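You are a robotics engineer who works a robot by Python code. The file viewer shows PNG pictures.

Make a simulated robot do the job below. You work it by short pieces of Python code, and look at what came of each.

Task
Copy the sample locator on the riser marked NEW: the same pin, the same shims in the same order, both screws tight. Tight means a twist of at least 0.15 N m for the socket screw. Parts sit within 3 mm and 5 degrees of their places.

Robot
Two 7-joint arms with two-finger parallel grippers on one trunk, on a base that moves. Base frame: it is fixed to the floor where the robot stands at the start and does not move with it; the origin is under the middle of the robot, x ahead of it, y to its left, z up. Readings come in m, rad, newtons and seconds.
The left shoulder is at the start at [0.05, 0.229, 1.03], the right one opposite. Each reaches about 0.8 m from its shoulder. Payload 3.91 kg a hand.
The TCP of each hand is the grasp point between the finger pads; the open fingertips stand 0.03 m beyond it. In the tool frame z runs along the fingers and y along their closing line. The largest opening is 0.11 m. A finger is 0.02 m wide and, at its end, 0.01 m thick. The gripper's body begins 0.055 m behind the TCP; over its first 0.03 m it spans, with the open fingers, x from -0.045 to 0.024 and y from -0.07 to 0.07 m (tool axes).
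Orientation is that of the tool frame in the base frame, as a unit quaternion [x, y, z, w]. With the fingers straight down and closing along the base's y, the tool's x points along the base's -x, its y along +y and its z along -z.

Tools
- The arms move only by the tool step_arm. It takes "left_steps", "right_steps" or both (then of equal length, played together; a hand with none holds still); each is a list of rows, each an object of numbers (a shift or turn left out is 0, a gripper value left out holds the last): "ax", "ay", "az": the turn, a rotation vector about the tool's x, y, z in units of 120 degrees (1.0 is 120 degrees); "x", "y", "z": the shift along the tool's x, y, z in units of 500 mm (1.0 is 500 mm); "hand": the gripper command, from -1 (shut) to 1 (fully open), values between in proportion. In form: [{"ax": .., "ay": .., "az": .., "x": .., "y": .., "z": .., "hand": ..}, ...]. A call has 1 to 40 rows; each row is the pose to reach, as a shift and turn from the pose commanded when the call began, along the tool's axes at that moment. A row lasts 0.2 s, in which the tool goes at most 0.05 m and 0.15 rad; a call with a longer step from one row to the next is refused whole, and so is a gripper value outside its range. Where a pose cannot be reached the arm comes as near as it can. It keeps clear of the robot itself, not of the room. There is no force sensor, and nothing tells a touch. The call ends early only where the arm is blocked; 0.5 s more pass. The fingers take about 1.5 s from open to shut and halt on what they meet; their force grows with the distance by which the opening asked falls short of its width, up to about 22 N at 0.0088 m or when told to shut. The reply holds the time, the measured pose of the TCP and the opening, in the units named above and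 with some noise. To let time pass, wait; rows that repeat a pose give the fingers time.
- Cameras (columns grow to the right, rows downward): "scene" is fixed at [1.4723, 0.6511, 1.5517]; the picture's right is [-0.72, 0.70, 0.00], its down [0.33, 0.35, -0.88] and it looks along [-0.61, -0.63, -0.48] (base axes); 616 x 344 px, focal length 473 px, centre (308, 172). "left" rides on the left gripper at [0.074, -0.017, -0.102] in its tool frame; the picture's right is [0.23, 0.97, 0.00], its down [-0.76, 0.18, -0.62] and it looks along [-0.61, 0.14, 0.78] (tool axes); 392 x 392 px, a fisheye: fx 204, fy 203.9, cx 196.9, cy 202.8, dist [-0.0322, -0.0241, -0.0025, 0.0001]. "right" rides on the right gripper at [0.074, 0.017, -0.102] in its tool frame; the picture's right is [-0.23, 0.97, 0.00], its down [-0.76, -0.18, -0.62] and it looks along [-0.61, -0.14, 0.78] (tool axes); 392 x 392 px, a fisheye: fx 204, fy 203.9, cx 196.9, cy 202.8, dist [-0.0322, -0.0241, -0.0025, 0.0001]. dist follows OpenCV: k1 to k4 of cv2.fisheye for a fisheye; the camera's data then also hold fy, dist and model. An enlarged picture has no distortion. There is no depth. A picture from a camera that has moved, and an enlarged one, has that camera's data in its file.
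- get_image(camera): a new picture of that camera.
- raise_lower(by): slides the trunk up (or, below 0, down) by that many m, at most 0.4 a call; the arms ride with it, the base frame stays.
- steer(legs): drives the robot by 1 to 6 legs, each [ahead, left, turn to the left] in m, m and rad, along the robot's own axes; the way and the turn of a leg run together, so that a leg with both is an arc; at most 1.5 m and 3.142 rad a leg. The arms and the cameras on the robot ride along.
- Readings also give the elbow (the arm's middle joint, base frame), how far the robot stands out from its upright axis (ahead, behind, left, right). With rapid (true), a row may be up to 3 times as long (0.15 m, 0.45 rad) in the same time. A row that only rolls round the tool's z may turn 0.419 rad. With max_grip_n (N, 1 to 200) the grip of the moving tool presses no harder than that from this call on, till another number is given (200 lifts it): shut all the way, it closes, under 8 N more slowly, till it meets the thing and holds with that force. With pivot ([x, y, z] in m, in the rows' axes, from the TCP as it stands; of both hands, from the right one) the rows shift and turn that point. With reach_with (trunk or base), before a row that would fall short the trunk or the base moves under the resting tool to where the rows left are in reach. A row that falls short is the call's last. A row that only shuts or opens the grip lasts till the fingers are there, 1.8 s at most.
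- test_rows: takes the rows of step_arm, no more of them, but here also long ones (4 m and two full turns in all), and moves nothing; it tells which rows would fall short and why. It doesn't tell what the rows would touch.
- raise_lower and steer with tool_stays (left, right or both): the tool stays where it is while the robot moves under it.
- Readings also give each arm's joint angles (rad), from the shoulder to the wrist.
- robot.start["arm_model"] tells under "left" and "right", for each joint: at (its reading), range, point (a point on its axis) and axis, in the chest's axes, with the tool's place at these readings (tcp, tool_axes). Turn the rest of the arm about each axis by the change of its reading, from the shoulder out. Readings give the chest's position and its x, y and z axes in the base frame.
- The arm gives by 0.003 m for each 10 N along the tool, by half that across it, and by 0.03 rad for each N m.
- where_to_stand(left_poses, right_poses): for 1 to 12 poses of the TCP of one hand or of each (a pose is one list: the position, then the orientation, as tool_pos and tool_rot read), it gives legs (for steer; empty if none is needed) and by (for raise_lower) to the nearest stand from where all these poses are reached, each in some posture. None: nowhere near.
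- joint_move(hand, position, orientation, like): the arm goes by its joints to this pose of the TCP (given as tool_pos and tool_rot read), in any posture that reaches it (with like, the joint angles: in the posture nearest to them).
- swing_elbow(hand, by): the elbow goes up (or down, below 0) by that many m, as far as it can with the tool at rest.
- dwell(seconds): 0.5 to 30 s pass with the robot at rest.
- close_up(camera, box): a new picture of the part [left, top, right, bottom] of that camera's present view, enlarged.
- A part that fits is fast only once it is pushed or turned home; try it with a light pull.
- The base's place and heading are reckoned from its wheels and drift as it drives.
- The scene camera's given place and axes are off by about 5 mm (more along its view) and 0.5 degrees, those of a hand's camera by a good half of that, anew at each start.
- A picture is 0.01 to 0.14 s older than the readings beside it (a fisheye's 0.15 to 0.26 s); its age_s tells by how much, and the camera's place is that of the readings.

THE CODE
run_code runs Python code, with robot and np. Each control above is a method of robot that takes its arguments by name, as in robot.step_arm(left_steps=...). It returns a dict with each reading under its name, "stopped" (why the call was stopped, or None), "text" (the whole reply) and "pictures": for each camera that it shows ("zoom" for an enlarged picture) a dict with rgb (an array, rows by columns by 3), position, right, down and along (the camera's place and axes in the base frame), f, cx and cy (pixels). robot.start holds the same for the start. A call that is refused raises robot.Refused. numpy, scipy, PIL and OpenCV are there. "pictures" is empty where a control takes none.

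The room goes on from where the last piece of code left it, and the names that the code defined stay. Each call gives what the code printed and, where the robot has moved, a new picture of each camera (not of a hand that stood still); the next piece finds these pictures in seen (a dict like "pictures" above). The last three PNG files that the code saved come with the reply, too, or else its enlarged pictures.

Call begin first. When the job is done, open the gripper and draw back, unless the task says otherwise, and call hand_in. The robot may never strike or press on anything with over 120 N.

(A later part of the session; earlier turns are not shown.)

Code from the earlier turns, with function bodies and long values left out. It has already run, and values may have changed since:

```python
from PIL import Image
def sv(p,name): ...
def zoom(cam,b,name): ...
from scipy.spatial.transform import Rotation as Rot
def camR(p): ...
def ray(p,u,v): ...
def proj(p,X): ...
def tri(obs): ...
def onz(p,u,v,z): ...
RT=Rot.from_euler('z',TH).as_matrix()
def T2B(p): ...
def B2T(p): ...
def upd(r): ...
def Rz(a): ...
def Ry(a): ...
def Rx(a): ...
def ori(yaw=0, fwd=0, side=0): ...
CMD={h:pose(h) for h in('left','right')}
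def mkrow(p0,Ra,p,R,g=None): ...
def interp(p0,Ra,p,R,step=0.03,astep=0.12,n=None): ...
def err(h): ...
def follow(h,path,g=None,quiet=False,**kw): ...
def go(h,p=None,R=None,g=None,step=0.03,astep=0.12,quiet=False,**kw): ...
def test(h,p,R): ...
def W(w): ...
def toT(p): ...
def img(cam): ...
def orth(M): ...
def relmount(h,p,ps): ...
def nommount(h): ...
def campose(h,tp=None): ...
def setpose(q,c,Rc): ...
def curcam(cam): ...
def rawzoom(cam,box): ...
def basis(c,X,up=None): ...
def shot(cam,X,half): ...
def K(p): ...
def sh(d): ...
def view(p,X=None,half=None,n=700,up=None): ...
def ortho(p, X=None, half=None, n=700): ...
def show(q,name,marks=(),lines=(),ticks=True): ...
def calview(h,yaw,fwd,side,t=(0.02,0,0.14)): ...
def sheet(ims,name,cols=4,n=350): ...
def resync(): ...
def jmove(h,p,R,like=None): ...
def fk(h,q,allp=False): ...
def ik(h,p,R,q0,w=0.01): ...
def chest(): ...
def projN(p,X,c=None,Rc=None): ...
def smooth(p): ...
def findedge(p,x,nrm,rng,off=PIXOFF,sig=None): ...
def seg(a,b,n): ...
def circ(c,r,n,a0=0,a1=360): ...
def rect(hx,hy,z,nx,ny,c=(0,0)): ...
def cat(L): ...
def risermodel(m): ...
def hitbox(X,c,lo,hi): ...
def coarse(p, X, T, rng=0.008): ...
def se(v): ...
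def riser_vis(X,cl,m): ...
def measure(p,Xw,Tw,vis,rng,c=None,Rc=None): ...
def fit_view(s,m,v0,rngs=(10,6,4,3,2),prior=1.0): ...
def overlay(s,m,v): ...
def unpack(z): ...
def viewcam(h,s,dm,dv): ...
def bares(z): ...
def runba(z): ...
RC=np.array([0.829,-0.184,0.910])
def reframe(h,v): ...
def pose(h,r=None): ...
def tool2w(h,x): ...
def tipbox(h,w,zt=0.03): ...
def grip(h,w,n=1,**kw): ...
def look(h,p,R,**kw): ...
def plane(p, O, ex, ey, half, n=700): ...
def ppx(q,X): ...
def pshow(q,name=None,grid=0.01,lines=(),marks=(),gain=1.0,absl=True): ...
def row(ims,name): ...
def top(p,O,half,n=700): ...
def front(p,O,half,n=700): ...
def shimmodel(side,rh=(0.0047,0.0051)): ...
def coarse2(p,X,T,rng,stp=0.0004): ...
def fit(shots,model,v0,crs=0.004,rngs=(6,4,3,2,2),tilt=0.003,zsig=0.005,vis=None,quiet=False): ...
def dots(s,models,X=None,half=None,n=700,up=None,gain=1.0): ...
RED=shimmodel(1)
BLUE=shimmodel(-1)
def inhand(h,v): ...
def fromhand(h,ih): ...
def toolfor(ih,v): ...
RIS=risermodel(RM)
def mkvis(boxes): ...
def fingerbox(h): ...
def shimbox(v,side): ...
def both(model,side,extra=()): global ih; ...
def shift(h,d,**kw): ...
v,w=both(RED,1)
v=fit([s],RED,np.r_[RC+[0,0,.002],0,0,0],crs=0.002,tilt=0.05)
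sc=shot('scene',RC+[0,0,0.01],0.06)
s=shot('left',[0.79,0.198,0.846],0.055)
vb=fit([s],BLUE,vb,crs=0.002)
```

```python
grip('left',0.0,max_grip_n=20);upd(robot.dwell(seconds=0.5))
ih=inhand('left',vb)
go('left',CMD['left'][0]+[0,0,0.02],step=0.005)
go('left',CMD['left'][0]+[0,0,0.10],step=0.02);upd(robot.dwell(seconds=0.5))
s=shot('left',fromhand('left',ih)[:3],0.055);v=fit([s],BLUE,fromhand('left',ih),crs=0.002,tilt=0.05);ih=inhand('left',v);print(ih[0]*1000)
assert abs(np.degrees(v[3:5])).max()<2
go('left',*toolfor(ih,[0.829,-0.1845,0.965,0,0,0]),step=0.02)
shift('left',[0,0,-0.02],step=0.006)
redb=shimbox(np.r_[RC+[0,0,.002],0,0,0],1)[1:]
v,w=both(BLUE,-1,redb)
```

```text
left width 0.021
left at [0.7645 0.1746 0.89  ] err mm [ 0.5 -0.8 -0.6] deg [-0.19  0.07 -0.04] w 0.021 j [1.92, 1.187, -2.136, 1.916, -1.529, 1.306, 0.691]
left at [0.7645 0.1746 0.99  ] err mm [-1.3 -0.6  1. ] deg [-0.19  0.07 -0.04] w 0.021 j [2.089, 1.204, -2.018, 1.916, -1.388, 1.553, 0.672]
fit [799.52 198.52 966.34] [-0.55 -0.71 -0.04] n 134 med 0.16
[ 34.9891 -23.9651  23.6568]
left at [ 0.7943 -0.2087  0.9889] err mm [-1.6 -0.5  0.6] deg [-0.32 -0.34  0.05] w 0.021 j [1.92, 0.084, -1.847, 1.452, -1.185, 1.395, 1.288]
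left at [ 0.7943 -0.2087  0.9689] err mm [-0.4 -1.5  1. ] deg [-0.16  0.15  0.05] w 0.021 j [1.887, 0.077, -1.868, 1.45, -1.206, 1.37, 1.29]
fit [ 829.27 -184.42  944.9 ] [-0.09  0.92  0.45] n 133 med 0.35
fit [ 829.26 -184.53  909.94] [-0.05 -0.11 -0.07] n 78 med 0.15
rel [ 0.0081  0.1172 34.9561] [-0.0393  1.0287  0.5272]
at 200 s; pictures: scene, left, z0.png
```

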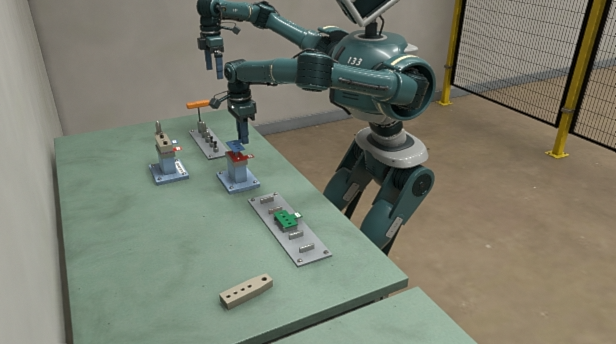

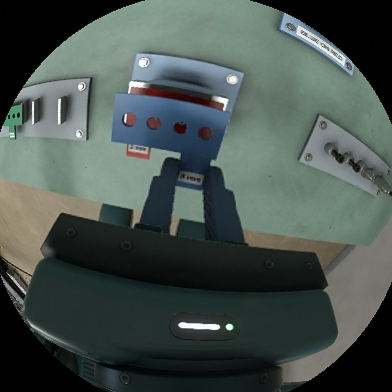

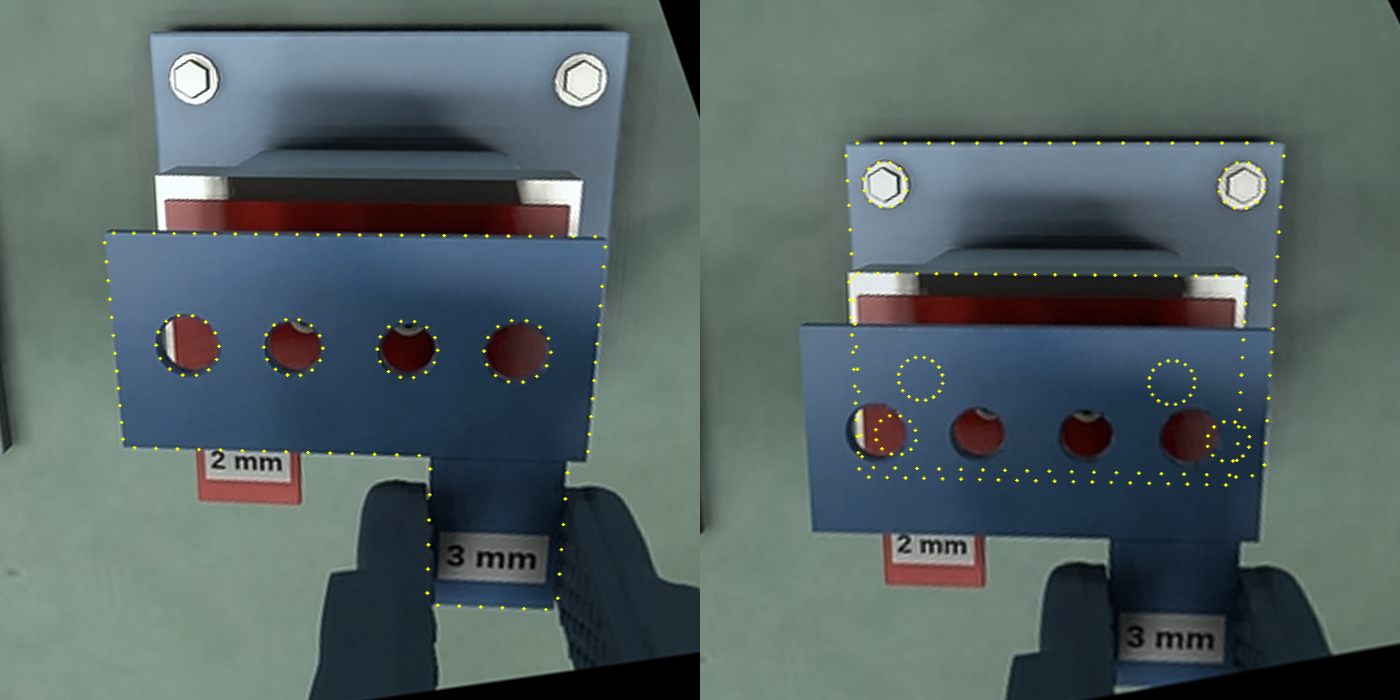

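```python
c0=fromhand('left',ih)[:3];R=ori(180)
go('left',c0-R@ih[0]+[0,0,-0.005],R,step=0.004);upd(robot.dwell(seconds=0.5))
v,w=both(BLUE,-1,redb)
shift('left',[-(v[0]-w[0])*.7,-(v[1]-w[1])*.7,-0.011],step=0.004)
v,w=both(BLUE,-1,redb)
if abs(v[:2]-w[:2]).max()<0.001 and abs(np.degrees(v[3:5])).max()<2:
    shift('left',[-(v[0]-w[0])*.7,-(v[1]-w[1])*.7,-0.009],step=0.003)
    v,w=both(BLUE,-1,redb)
sc=shot('scene',RC+[0,0,0.01],0.06);show(view(sc),'z1.png')
```

```text
left at [ 0.794  -0.2085  0.9637] err mm [-0.5 -0.8 -0.4] deg [ 0.02  0.22 -0.04] w 0.021 j [1.881, 0.084, -1.874, 1.47, -1.223, 1.346, 1.302]
fit [ 829.24 -184.39  939.95] [-0.66  0.18  0.41] n 132 med 0.3
fit [ 829.01 -185.21  910.26] [-0.09 -0.11 -0.13] n 78 med 0.13
rel [ 0.2326  0.8158 29.6894] [-0.5712  0.286   0.5382]
left at [ 0.7938 -0.209   0.9527] err mm [-0.7 -1.7  0.4] deg [0.02 0.22 0.09] w 0.021 j [1.864, 0.079, -1.887, 1.471, -1.239, 1.328, 1.309]
fit [ 829.13 -185.06  929.05] [-0.41  0.14  0.25] n 136 med 0.34
fit [ 829.3  -184.91  910.12] [-0.07 -0.05 -0.12] n 77 med 0.09
rel [-0.1675 -0.151  18.9286] [-0.3401  0.1925  0.3713]
left at [ 0.794  -0.2089  0.9437] err mm [-1.3  0.4  0.4] deg [0.02 0.22 0.09] w 0.021 j [1.85, 0.077, -1.897, 1.471, -1.251, 1.314, 1.311]
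fit [ 829.12 -185.04  920.  ] [-0.1  -0.07 -0.  ] n 135 med 0.2
fit [ 828.93 -185.44  909.54] [-0.03  0.01 -0.12] n 83 med 0.06
rel [ 0.1865  0.4053 10.4592] [-0.0708 -0.0758  0.121 ]
at 204 s; pictures: scene, left, z0.png, z1.png
```

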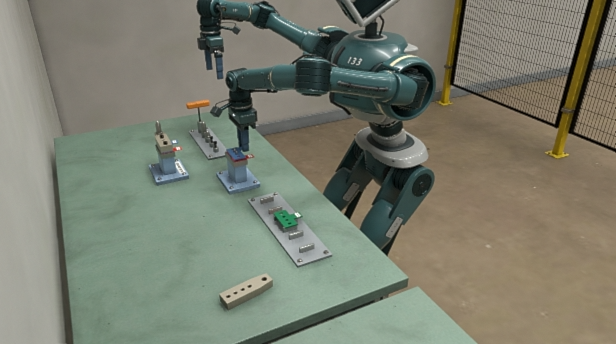

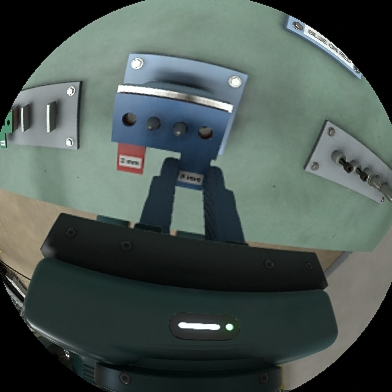

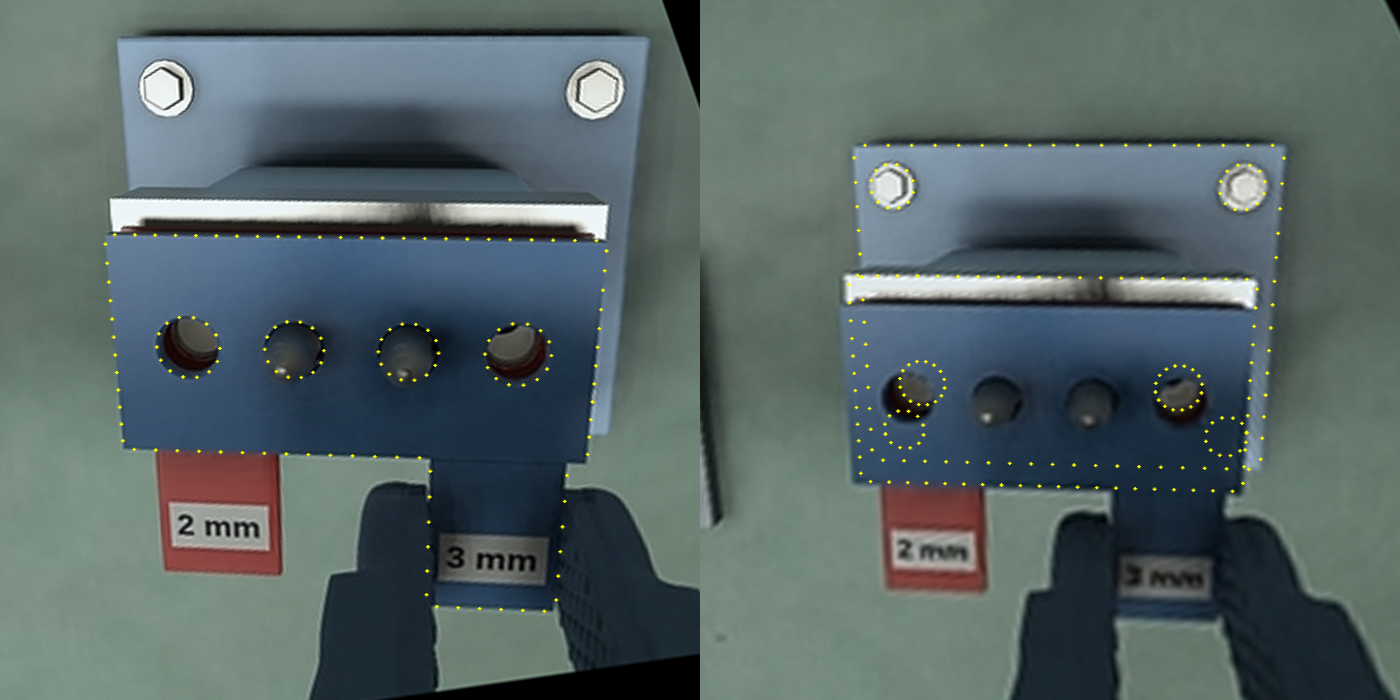

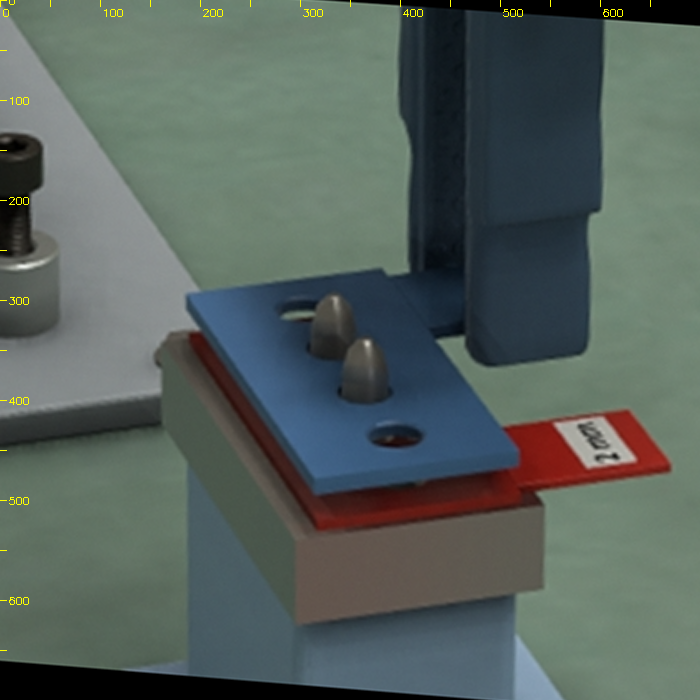

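```python
shift('left',[0,-0.0002,-0.0052],step=0.002)
v,w=both(BLUE,-1,redb)
grip('left',0.033)
shift('left',[0,0,0.06],step=0.01)
s=shot('left',RC,0.055);v=fit([s],BLUE,np.r_[RC+[0,0,.005],0,0,0],crs=0.002,tilt=0.05)
sc=shot('scene',RC+[0,0,0.01],0.06);row([dots(s,[]),dots(sc,[])],'z1.png')
print(test('left',[0.99,0.295,0.87],ori(10)))
print(robot.where_to_stand(left_poses=[list(map(float,np.r_[T2B([0.99,0.295,z]),Rot.from_matrix(RT@ori(10)).as_quat()])) for z in(0.86,1.0)])['text'])
```

```text
left at [ 0.794  -0.2091  0.9385] err mm [-0.4 -0.2  0.2] deg [0.04 0.11 0.09] w 0.021 j [1.843, 0.075, -1.902, 1.473, -1.258, 1.306, 1.314]
fit [ 829.04 -185.18  914.74] [-0.51 -0.39  0.11] n 136 med 0.29
fit [ 828.96 -185.53  908.89] [-0.01  0.03 -0.12] n 97 med 0.08
rel [0.0865 0.3485 5.847 ] [-0.497  -0.4122  0.2292]
left width 0.0327
left at [ 0.794  -0.2091  0.9985] err mm [-0.  -1.1  0.5] deg [-0.07  0.09  0.09] w 0.0327 j [1.93, 0.087, -1.827, 1.449, -1.183, 1.41, 1.29]
fit [ 828.95 -184.17  915.06] [-0.87 -0.2  -0.29] n 135 med 0.16
left hand would fall short: row 19, 20 (row 19: joint 7 at its end (1 is at the shoulder); short by 0.01 m and 0.052 rad; no clear posture reaches the last pose from here; it does with the base 0.1 m ahead and 0.0 to the left; it does with the tool turned by [0.332, -0.419, 0.0] rad about the base axes; with reach_with the robot looks for a place from which the rows are in reach)
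legs: [[0.15, 0.075, 0.0]]
by: 0.0
at 208 s; pictures: scene, left, z0.png, z1.png
```

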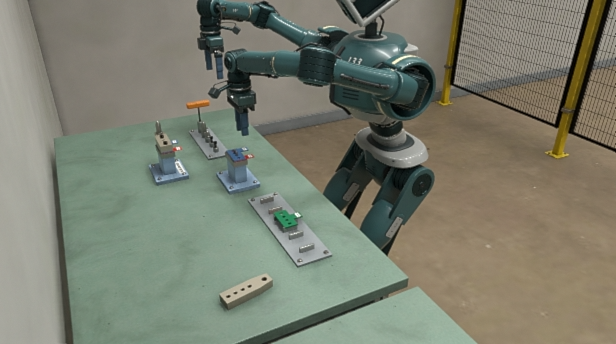

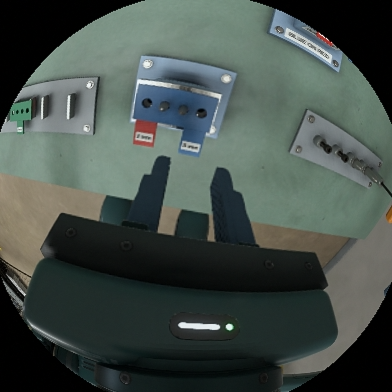

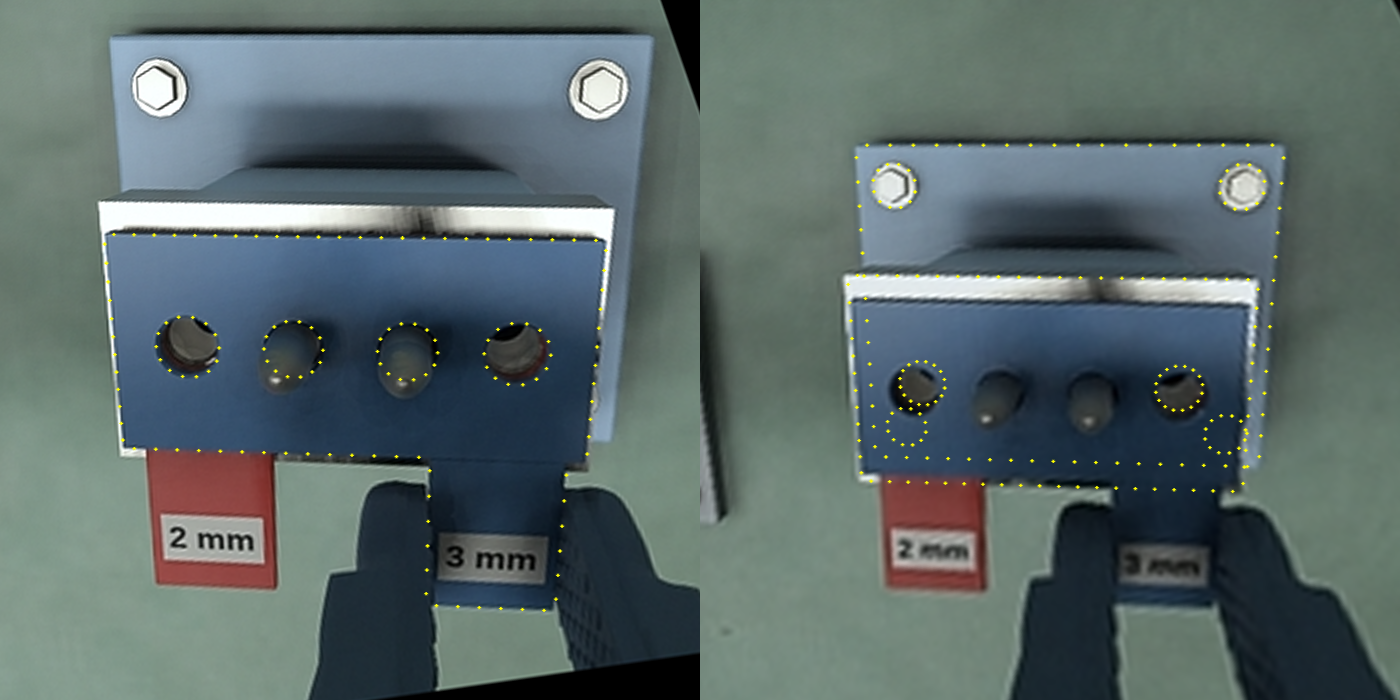

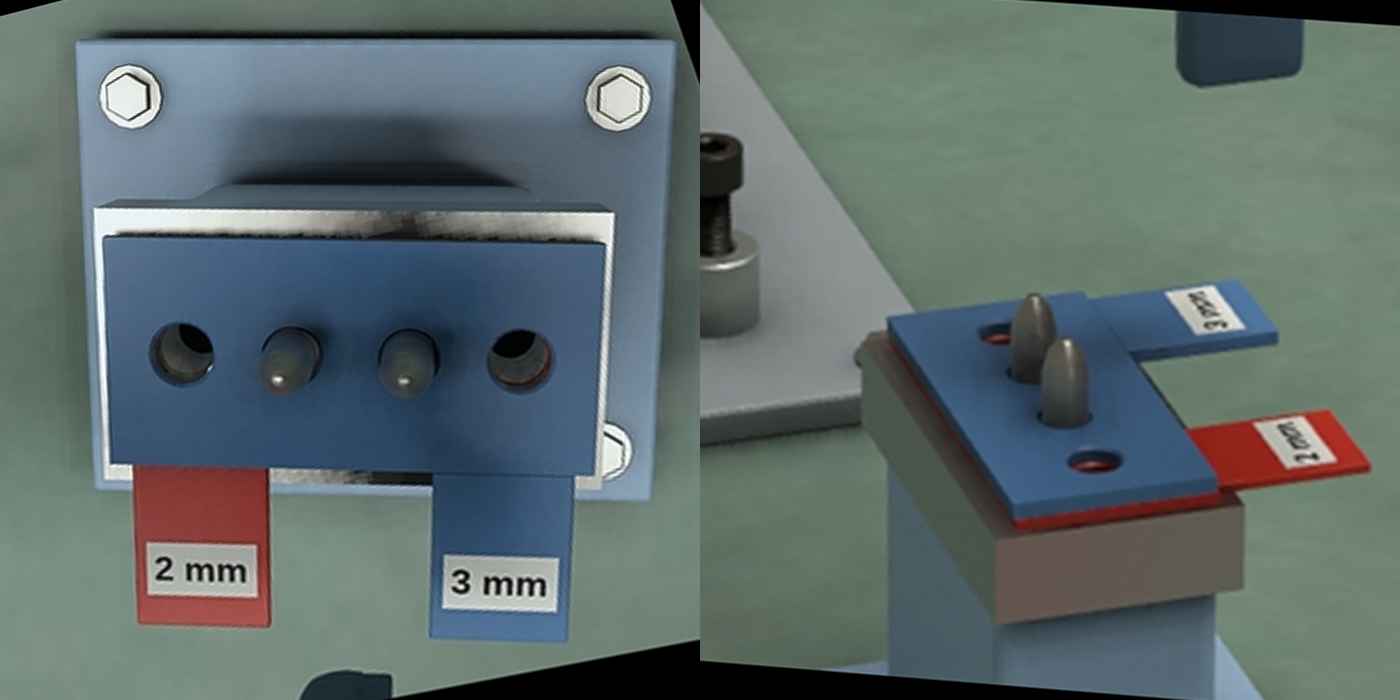

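```python
go('left',[0.79,-0.10,1.05],ori(180))
go('left',[0.80,0.03,1.05],ori(20),astep=0.14)
grip('left',0.07)
r=upd(robot.steer(legs=[[0.03,0.20,0]]));print(r['text'])
resync();print(CMD)
look('left',[0.985,0.295,0.95],ori(10))
k1=shot('left',[0.98,0.295,0.84],0.075)
pshow(top(k1,[0.98,0.295,0.838],0.075),'z0.png')
```

```text
left at [ 0.79 -0.1   1.05] err mm [-1.6 -2.1  0.2] deg [-0.07  0.09 -0.04] w 0.0327 j [2.047, 0.417, -1.817, 1.676, -1.143, 1.496, 1.192]
left at [0.8  0.03 1.05] err mm [-0.7 -0.9 -0.8] deg [-0.25 -0.17 -0.15] w 0.0327 j [1.845, 0.794, -1.574, 1.78, -1.342, 1.717, -1.787]
left width 0.0698
clock: 217.4
left_tool_pos: [0.8594, -0.0239, 1.0504]
left_tool_rot: [-0.029, 1.0, 0.0, 0.001]
left_grip_width: 0.0698
left_joint angles: [1.845, 0.794, -1.574, 1.78, -1.342, 1.717, -1.787]
left_elbow: [0.7587, 0.259, 1.1891]
right_tool_pos: [0.6901, -0.5267, 1.1008]
right_tool_rot: [0.145, 0.989, 0.001, 0.001]
right_grip_width: 0.1097
right_joint angles: [2.203, 1.077, -1.874, 1.726, -1.243, 1.778, -2.505]
right_elbow: [0.4084, -0.6096, 1.2195]
trunk travel left (down, up): [-0.35, 0.153]
robot x, y, heading: [0.3752, -0.0798, -0.29]
stands out: [0.497, 0.295, 0.498, 0.56]
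chest position: [0.3725, -0.0815, 1.1297]
chest axes: [[0.9573, -0.2893, 0.0], [0.2893, 0.9573, -0.0003], [0.0001, 0.0003, 1.0]]
{'left': (array([0.8303, 0.2274, 1.0486]), array([[-0.9399, -0.3415,  0.0029],
       [-0.3415,  0.9399, -0.0043],
       [-0.0012, -0.005 , -1.    ]])), 'right': (array([ 0.8135, -0.3016,  1.0999]), array([[-1.    ,  0.0006,  0.0016],
       [ 0.0006,  1.    ,  0.0033],
       [-0.0016,  0.0033, -1.    ]]))}
left at [0.985 0.295 0.95 ] err mm [-0.3  0.7 -0.7] deg [ 0.05  0.02 -0.12] w 0.0698 j [1.621, 0.552, -1.634, 0.995, -1.518, 1.567, -2.525]
at 221 s; pictures: scene, right, left, z0.png
```

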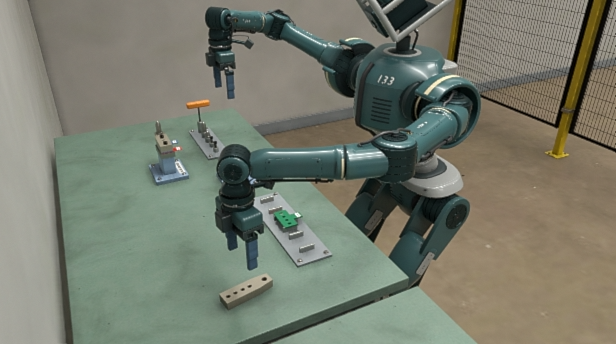

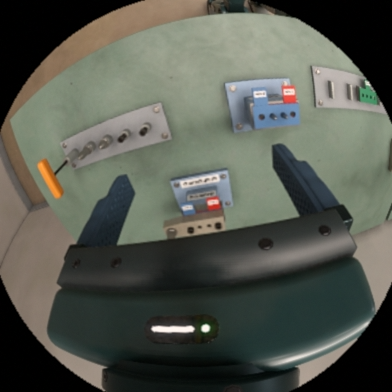

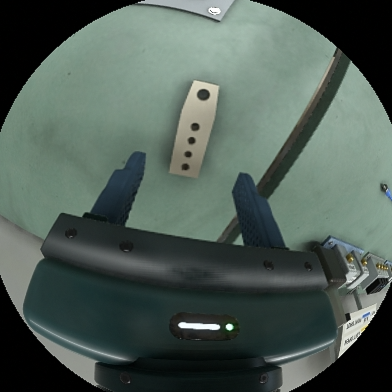

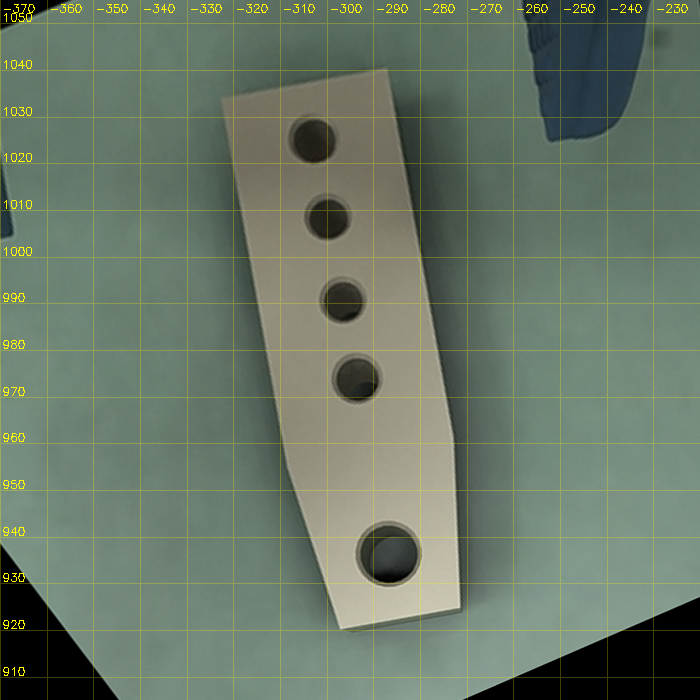

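```python
def blockmodel():
    P=[(.018,.038),(.018,-.042),(.0131,-.078),(-.0131,-.078),(-.018,-.042),(-.018,.038),(.018,.038)]
    L=[seg((*P[i],0),(*P[i+1],0),n) for i,n in enumerate((22,12,10,12,22,12))]
    L+=[circ((0,y,-.0008),r,14) for y,r in((.026,.0045),(.009,.0042),(-.009,.0042),(-.026,.0045),(-.064,.0062))]
    return cat(L)
BLK=blockmodel()
vk=fit([k1],BLK,[0.9995,0.298,0.838,0,0,np.radians(-80)],crs=0.002)
Rk,tk=se(vk);yaw=np.degrees(vk[5])+90
g=tk+Rk@[0,-0.020,0]
look('left',[g[0],g[1],0.885],ori(yaw),step=0.015)
def handvis(h,v):
    fb=fingerbox(h);R0_,t0_=se(v)
    def vis(X,cl):
        ok=np.ones(len(X),bool);Xw=X@R0_.T+t0_;cw=R0_@cl+t0_
        for vv,lo,hi in fb+[(fb[0][0],(-.05,-.075,-.09),(.026,.075,-.038))]:
            R,t=se(vv);ok&=~hitbox((Xw-t)@R,R.T@(cw-t),lo,hi)
        return ok
    return vis
k2=shot('left',g,0.07);vk=fit([k2],BLK,vk,crs=0.002,vis=handvis('left',vk))
row([dots(k1,[(BLK,vk)]),dots(k2,[(BLK,vk)])],'z0.png')
```

```text
fit [999.25 298.07 838.84] [  0.03  -0.02 -79.78] n 160 med 0.1
left at [0.9796 0.2945 0.885 ] err mm [0.8 0.7 0.7] deg [ 0.08 -0.09 -0.34] w 0.0698 j [1.517, 0.564, -1.655, 1.021, -1.557, 1.452, -2.506]
fit [999.   297.88 838.  ] [  0.02  -0.01 -79.63] n 122 med 0.11
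at 223 s; pictures: scene, left, z0.png
```

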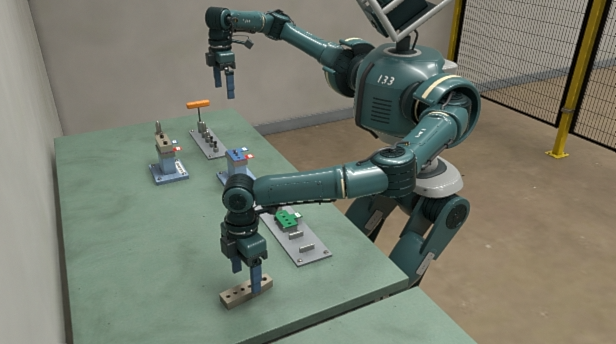

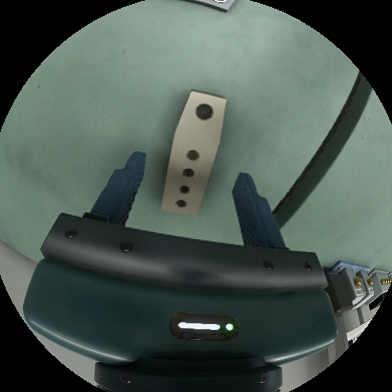

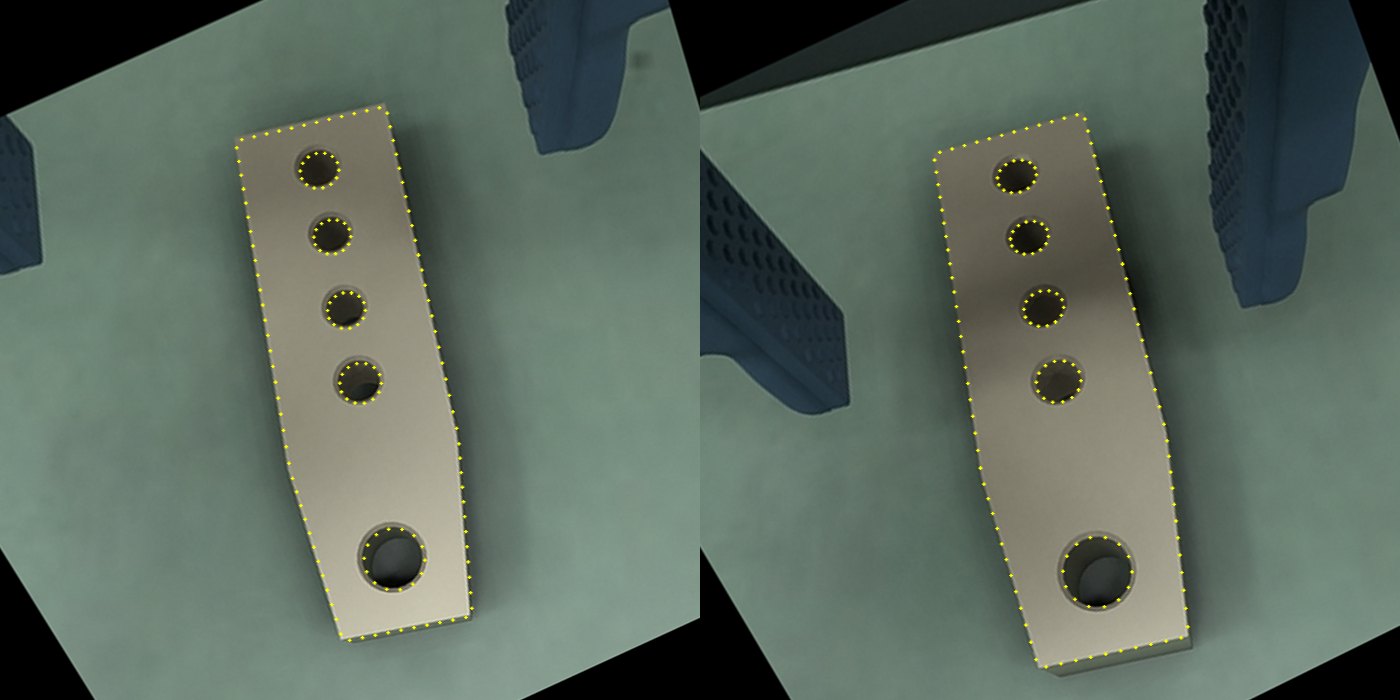

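```python
Rk,tk=se(vk);yaw=np.degrees(vk[5])+90;g=tk+Rk@[0,-0.018,0]
look('left',[g[0],g[1],0.853],ori(yaw),step=0.008)
grip('left',0.0,max_grip_n=200);upd(robot.dwell(seconds=0.5))
k3=shot('left',g,0.07);vk=fit([k3],BLK,vk,crs=0.001,vis=handvis('left',vk));ih=inhand('left',vk);print(ih[0]*1000)
shift('left',[0,0,0.02],step=0.004)
v0=fromhand('left',ih);k4=shot('left',v0[:3]+Rk@[0,-0.018,0],0.07);v=fit([k4],BLK,v0,crs=0.001,tilt=0.05,vis=handvis('left',v0));print(inhand('left',v)[0]*1000)
row([dots(k3,[(BLK,vk)]),dots(k4,[(BLK,v)])],'z0.png')
```

```text
left at [0.9813 0.2946 0.853 ] err mm [-0.1  0.1  0.2] deg [-0.03 -0.11  0.09] w 0.0698 j [1.461, 0.545, -1.663, 0.981, -1.573, 1.396, -2.515]
left width 0.036
fit [999.73 297.87 838.07] [  0.02   0.01 -80.03] n 81 med 0.13
[-18.7107  -0.1352  14.9283]
left at [0.9813 0.2946 0.873 ] err mm [0.2 0.3 0.4] deg [-0.03 -0.11  0.09] w 0.036 j [1.494, 0.557, -1.655, 1.004, -1.566, 1.433, -2.506]
fit [999.76 297.93 857.79] [  0.17   0.48 -80.01] n 81 med 0.15
[-18.7495  -0.0836  15.2118]
at 228 s; pictures: scene, left, z0.png
```

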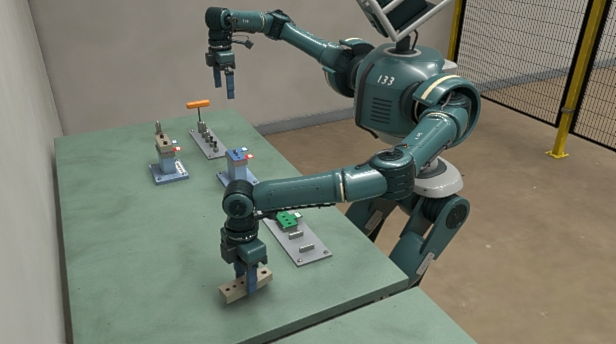

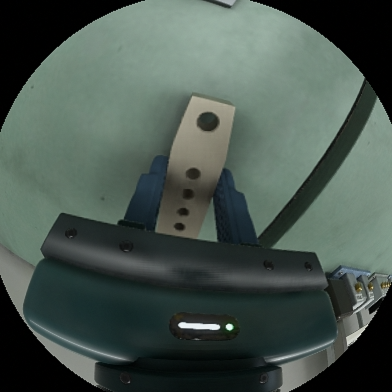

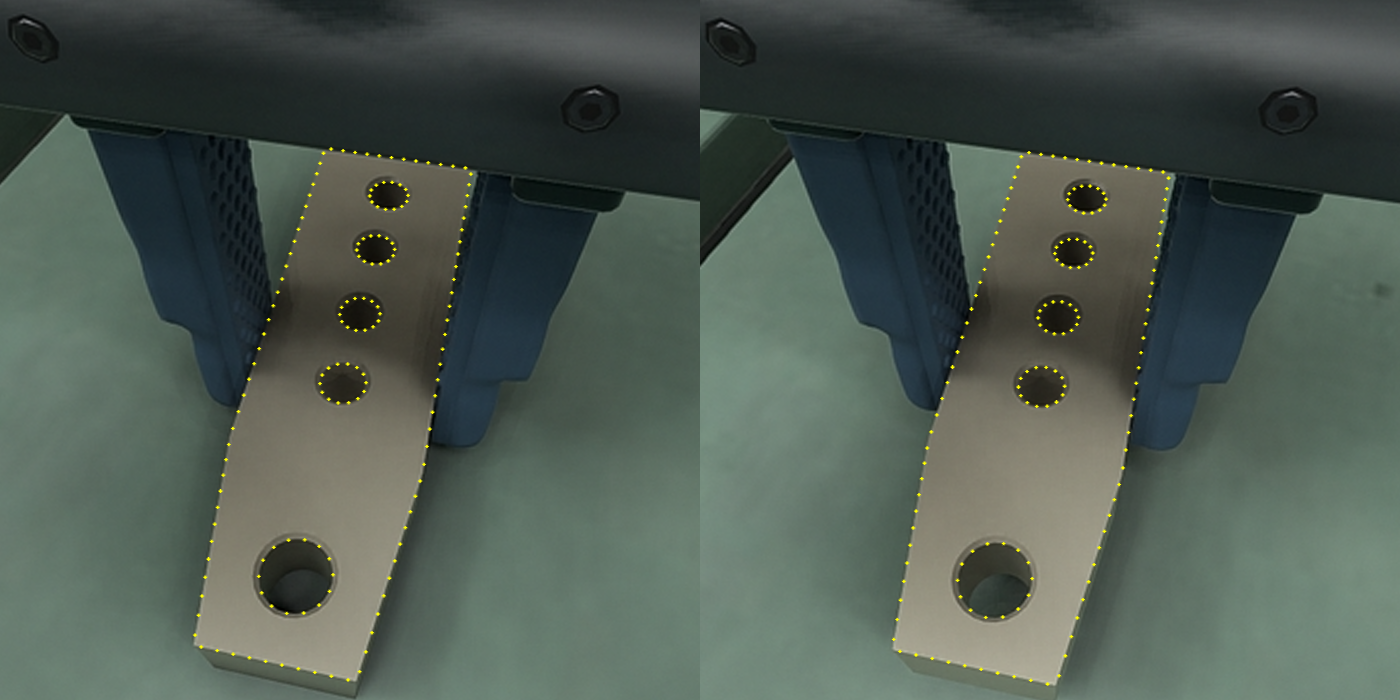

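```python
ih=inhand('left',v)
go('left',CMD['left'][0]+[0,0,0.06],step=0.015)
go('left',[0.84,0.20,1.02],ori(90),step=0.02,astep=0.08)
r=upd(robot.steer(legs=[[0.0,-0.20,0]]));print(r['text'])
resync();print(CMD)
def sense_riser(h,half=0.085,boxes=(),crs=0.006,name=None):
    s=shot(h,RC+[0,0,-0.03],half)
    w=fit([s],RIS,np.r_[RC,0,0,0],crs=crs,rngs=(6,4,3,2,2),tilt=0.01,vis=mkvis(list(boxes)+fingerbox(h)))
    return w,s
stack=shimbox(np.r_[RC+[0,0,.002],0,0,0],1)[1:]+shimbox(np.r_[RC+[0,0,.005],0,0,0],-1)
look('left',[0.829,-0.10,1.02],ori(90),step=0.02)
v0=fromhand('left',ih)
def blkbox(v): return [(v,(-.019,-.079,-.021),(.019,.039,.001))]
w,s=sense_riser('left',boxes=stack+blkbox(v0))
Image.fromarray(dots(s,[(RIS,w)])).save('z0.png')
```

```text
left at [0.9813 0.2946 0.933 ] err mm [ 0.1  0.9 -0.2] deg [ 0.1  -0.2   0.09] w 0.036 j [1.625, 0.567, -1.677, 1.03, -1.499, 1.529, -2.499]
left at [0.84 0.2  1.02] err mm [-0.3 -1.1  0.1] deg [-0.08  0.22 -0.19] w 0.036 j [1.826, 0.712, -1.634, 1.749, -1.363, 1.644, -0.534]
clock: 236.1
left_tool_pos: [0.8045, -0.2433, 1.0222]
left_tool_rot: [-0.596, 0.803, 0.002, 0.001]
left_grip_width: 0.036
left_joint angles: [1.826, 0.712, -1.634, 1.749, -1.363, 1.642, -0.534]
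left_elbow: [0.714, 0.0388, 1.1875]
right_tool_pos: [0.6327, -0.7161, 1.1007]
right_tool_rot: [0.145, 0.989, 0.001, 0.001]
right_grip_width: 0.1097
right_joint angles: [2.208, 1.073, -1.874, 1.721, -1.237, 1.784, -2.506]
right_elbow: [0.3478, -0.7976, 1.2206]
trunk travel left (down, up): [-0.346, 0.157]
robot x, y, heading: [0.3174, -0.2701, -0.289]
stands out: [0.515, 0.295, 0.479, 0.559]
chest position: [0.3181, -0.2719, 1.1262]
chest axes: [[0.9571, -0.2899, -0.0004], [0.2899, 0.9571, -0.0006], [0.0006, 0.0004, 1.0]]
{'left': (array([0.8409, 0.0013, 1.0209]), array([[-0.0033, -1.    , -0.001 ],
       [-1.    ,  0.0033, -0.0009],
       [ 0.0009,  0.001 , -1.    ]])), 'right': (array([ 0.8116, -0.5011,  1.0993]), array([[-1.    ,  0.0006,  0.0016],
       [ 0.0006,  1.    ,  0.0033],
       [-0.0016,  0.0033, -1.    ]]))}
left at [ 0.829 -0.1    1.02 ] err mm [-0.2  0.2  0.9] deg [-0.05  0.06 -0.19] w 0.036 j [1.81, 0.442, -1.606, 1.676, -1.347, 1.618, -0.335]
fit [ 830.   -183.91  908.81] [0.11 0.19 0.14] n 95 med 0.11
at 239 s; pictures: scene, right, left, z0.png
```

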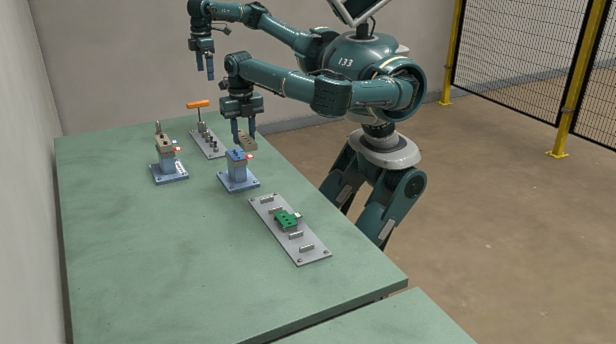

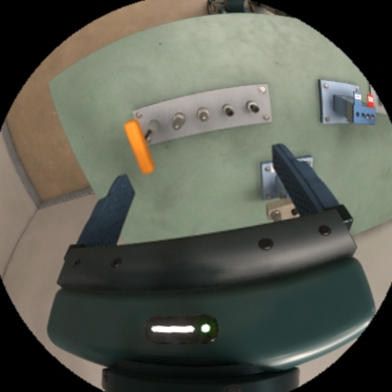

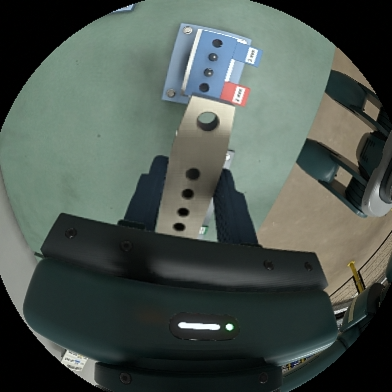

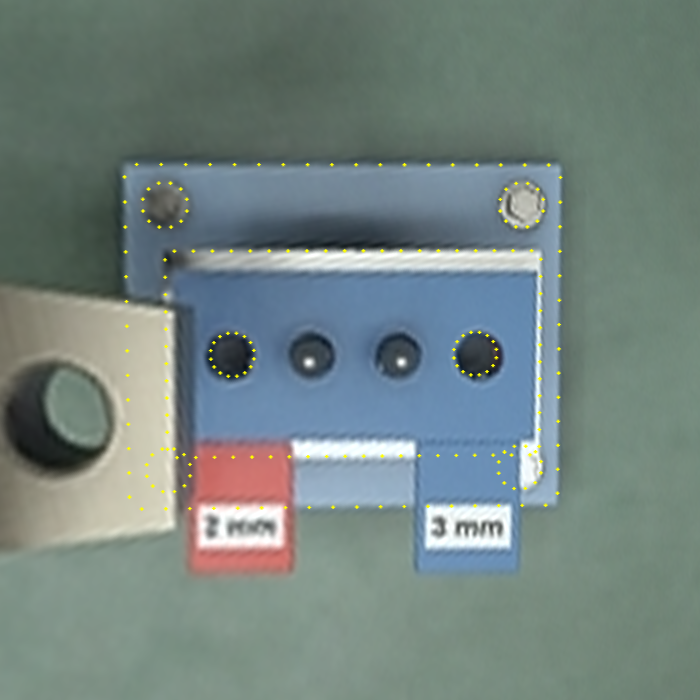

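```python
reframe('left',w)
def bothblk(tilt=0.02):
    global ih
    v0=fromhand('left',ih);s=shot('left',v0[:3]+[0,-0.02,0],0.066);v=fit([s],BLK,v0,crs=0.001,tilt=tilt,vis=handvis('left',v0));ih=inhand('left',v)
    s2=shot('left',RC+[0,-0.02,-0.05],0.07)
    w=fit([s2],RIS,np.r_[RC,0,0,0],crs=0,rngs=(6,4,3,2,2),tilt=0.002,zsig=0.001,vis=mkvis(stack+blkbox(v)+fingerbox('left')))
    R,t=se(v);print('rel bottom',(t+R@[0,0,-0.02]-w[:3])*1000,np.degrees(v[3:]-w[3:]))
    row([dots(s,[(BLK,v)]),dots(s2,[(RIS,w)])],'z0.png');return v,w
go('left',*toolfor(ih,[0.829,-0.184,0.985,0,0,0]),step=0.015)
shift('left',[0,0,-0.025],step=0.006)
v,w=bothblk()
sc=shot('scene',RC+[0,0,0.02],0.06);show(view(sc),'z1.png')
```

```text
left at [ 0.8289 -0.2028  1.0002] err mm [-0.6  1.4  0.9] deg [ 0.06 -0.12 -0.29] w 0.036 j [1.766, 0.131, -1.63, 1.459, -1.382, 1.566, -0.241]
left at [ 0.8289 -0.2028  0.9752] err mm [-1.5  0.5 -1.4] deg [ 0.11  0.13 -0.13] w 0.036 j [1.726, 0.131, -1.658, 1.471, -1.417, 1.529, -0.23]
fit [ 829.   -184.05  960.3 ] [0.36 0.01 0.03] n 81 med 0.13
fit [ 829.38 -184.18  910.66] [-0.   -0.09 -0.46] n 34 med 0.33
rel bottom [-0.3837  0.2511 29.6411] [0.3596 0.103  0.4945]
at 243 s; pictures: scene, left, z0.png, z1.png
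```

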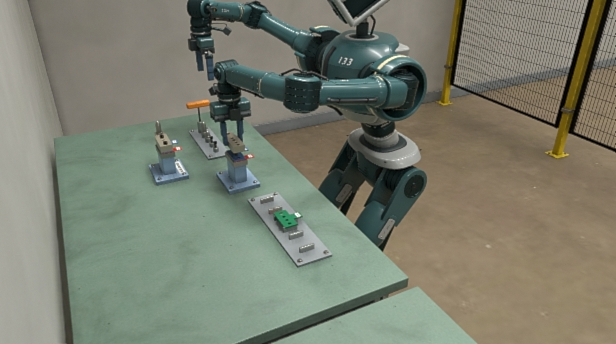

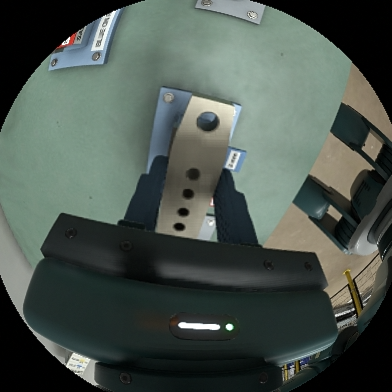

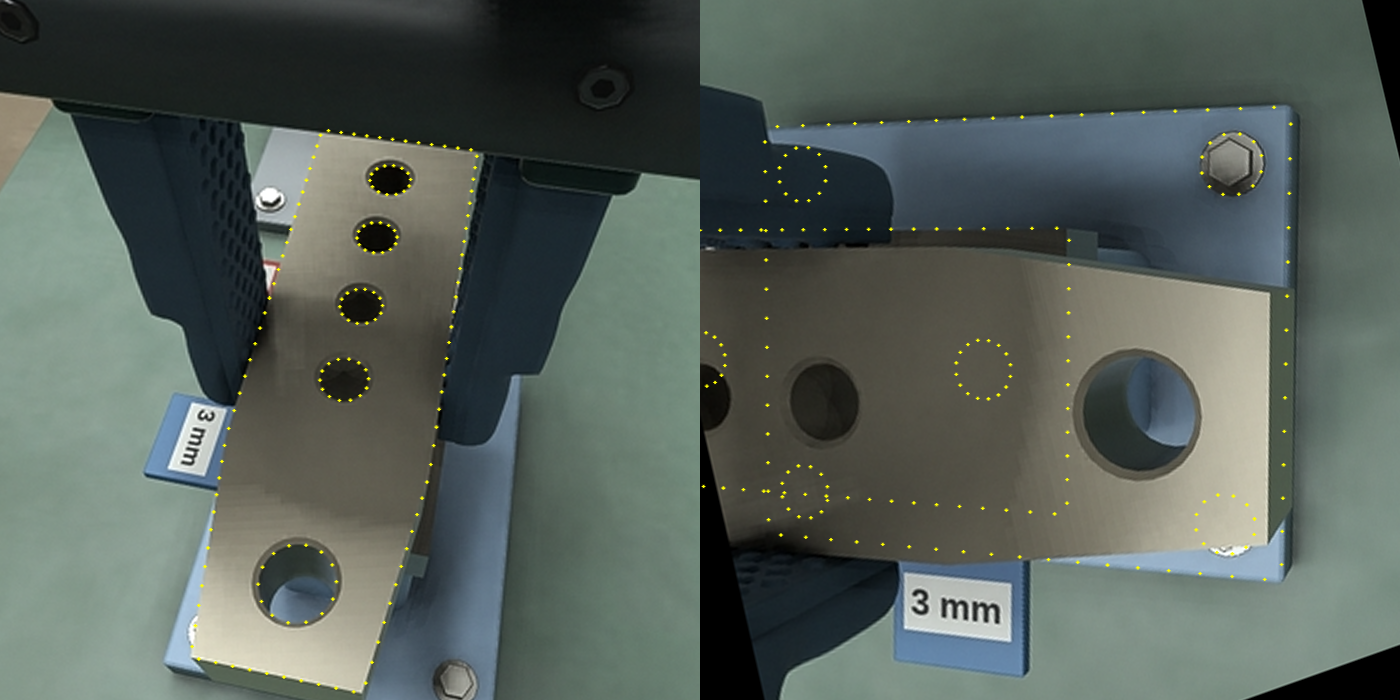

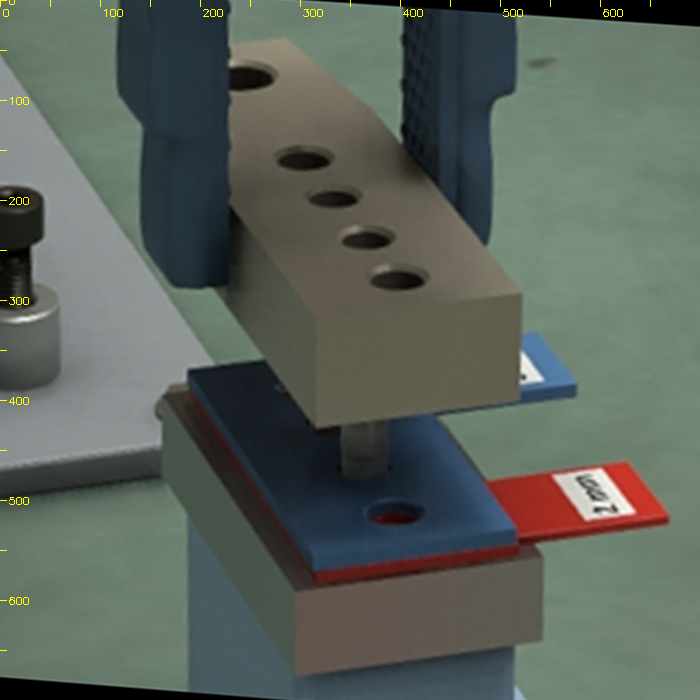

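```python
ih0=ih
for dz in(-0.011,-0.006,-0.005):
    shift('left',[-(v[0]-w[0])*.5,-(v[1]-w[1])*.5,dz],step=0.002)
    v,w=bothblk()
    sl=np.linalg.norm(ih[0]-ih0[0]);print('slip',sl*1000)
    if sl>0.0008: break
sc=shot('scene',RC+[0,0,0.02],0.06);show(view(sc),'z1.png')
```

```text
left at [ 0.8291 -0.2029  0.9642] err mm [-0.5 -0.5  0. ] deg [ 0.01  0.2  -0.13] w 0.036 j [1.71, 0.133, -1.67, 1.473, -1.431, 1.511, -0.229]
fit [ 829.19 -184.1   949.28] [0.44 0.1  0.05] n 80 med 0.16
fit [ 828.99 -184.57  910.45] [-0.   -0.07 -0.52] n 32 med 0.31
rel bottom [ 0.1669  0.6258 18.8351] [0.445  0.1703 0.5685]
slip 0.025796397514715817
left at [ 0.829  -0.2031  0.9582] err mm [-1.  -0.5  0.5] deg [ 0.27  0.16 -0.13] w 0.036 j [1.702, 0.127, -1.679, 1.473, -1.44, 1.504, -0.225]
fit [ 829.07 -184.34  943.33] [0.43 0.15 0.07] n 82 med 0.17
fit [ 829.65 -184.23  910.34] [-0.   -0.06 -0.55] n 31 med 0.32
rel bottom [-0.6335  0.0382 12.9851] [0.431  0.2152 0.6131]
slip 0.0352379966505474
left at [ 0.8293 -0.203   0.9532] err mm [-1.3  0.9  0.2] deg [ 0.11  0.13 -0.13] w 0.036 j [1.693, 0.129, -1.682, 1.475, -1.447, 1.496, -0.225]
fit [ 829.4  -184.28  938.35] [0.41 0.2  0.05] n 81 med 0.16
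fit [ 829.61 -184.3   911.04] [-0.01 -0.05 -0.47] n 37 med 0.21
rel bottom [-0.283   0.1695  7.3065] [0.411  0.2434 0.5201]
slip 0.05698619757052155
at 248 s; pictures: scene, left, z0.png, z1.png
```

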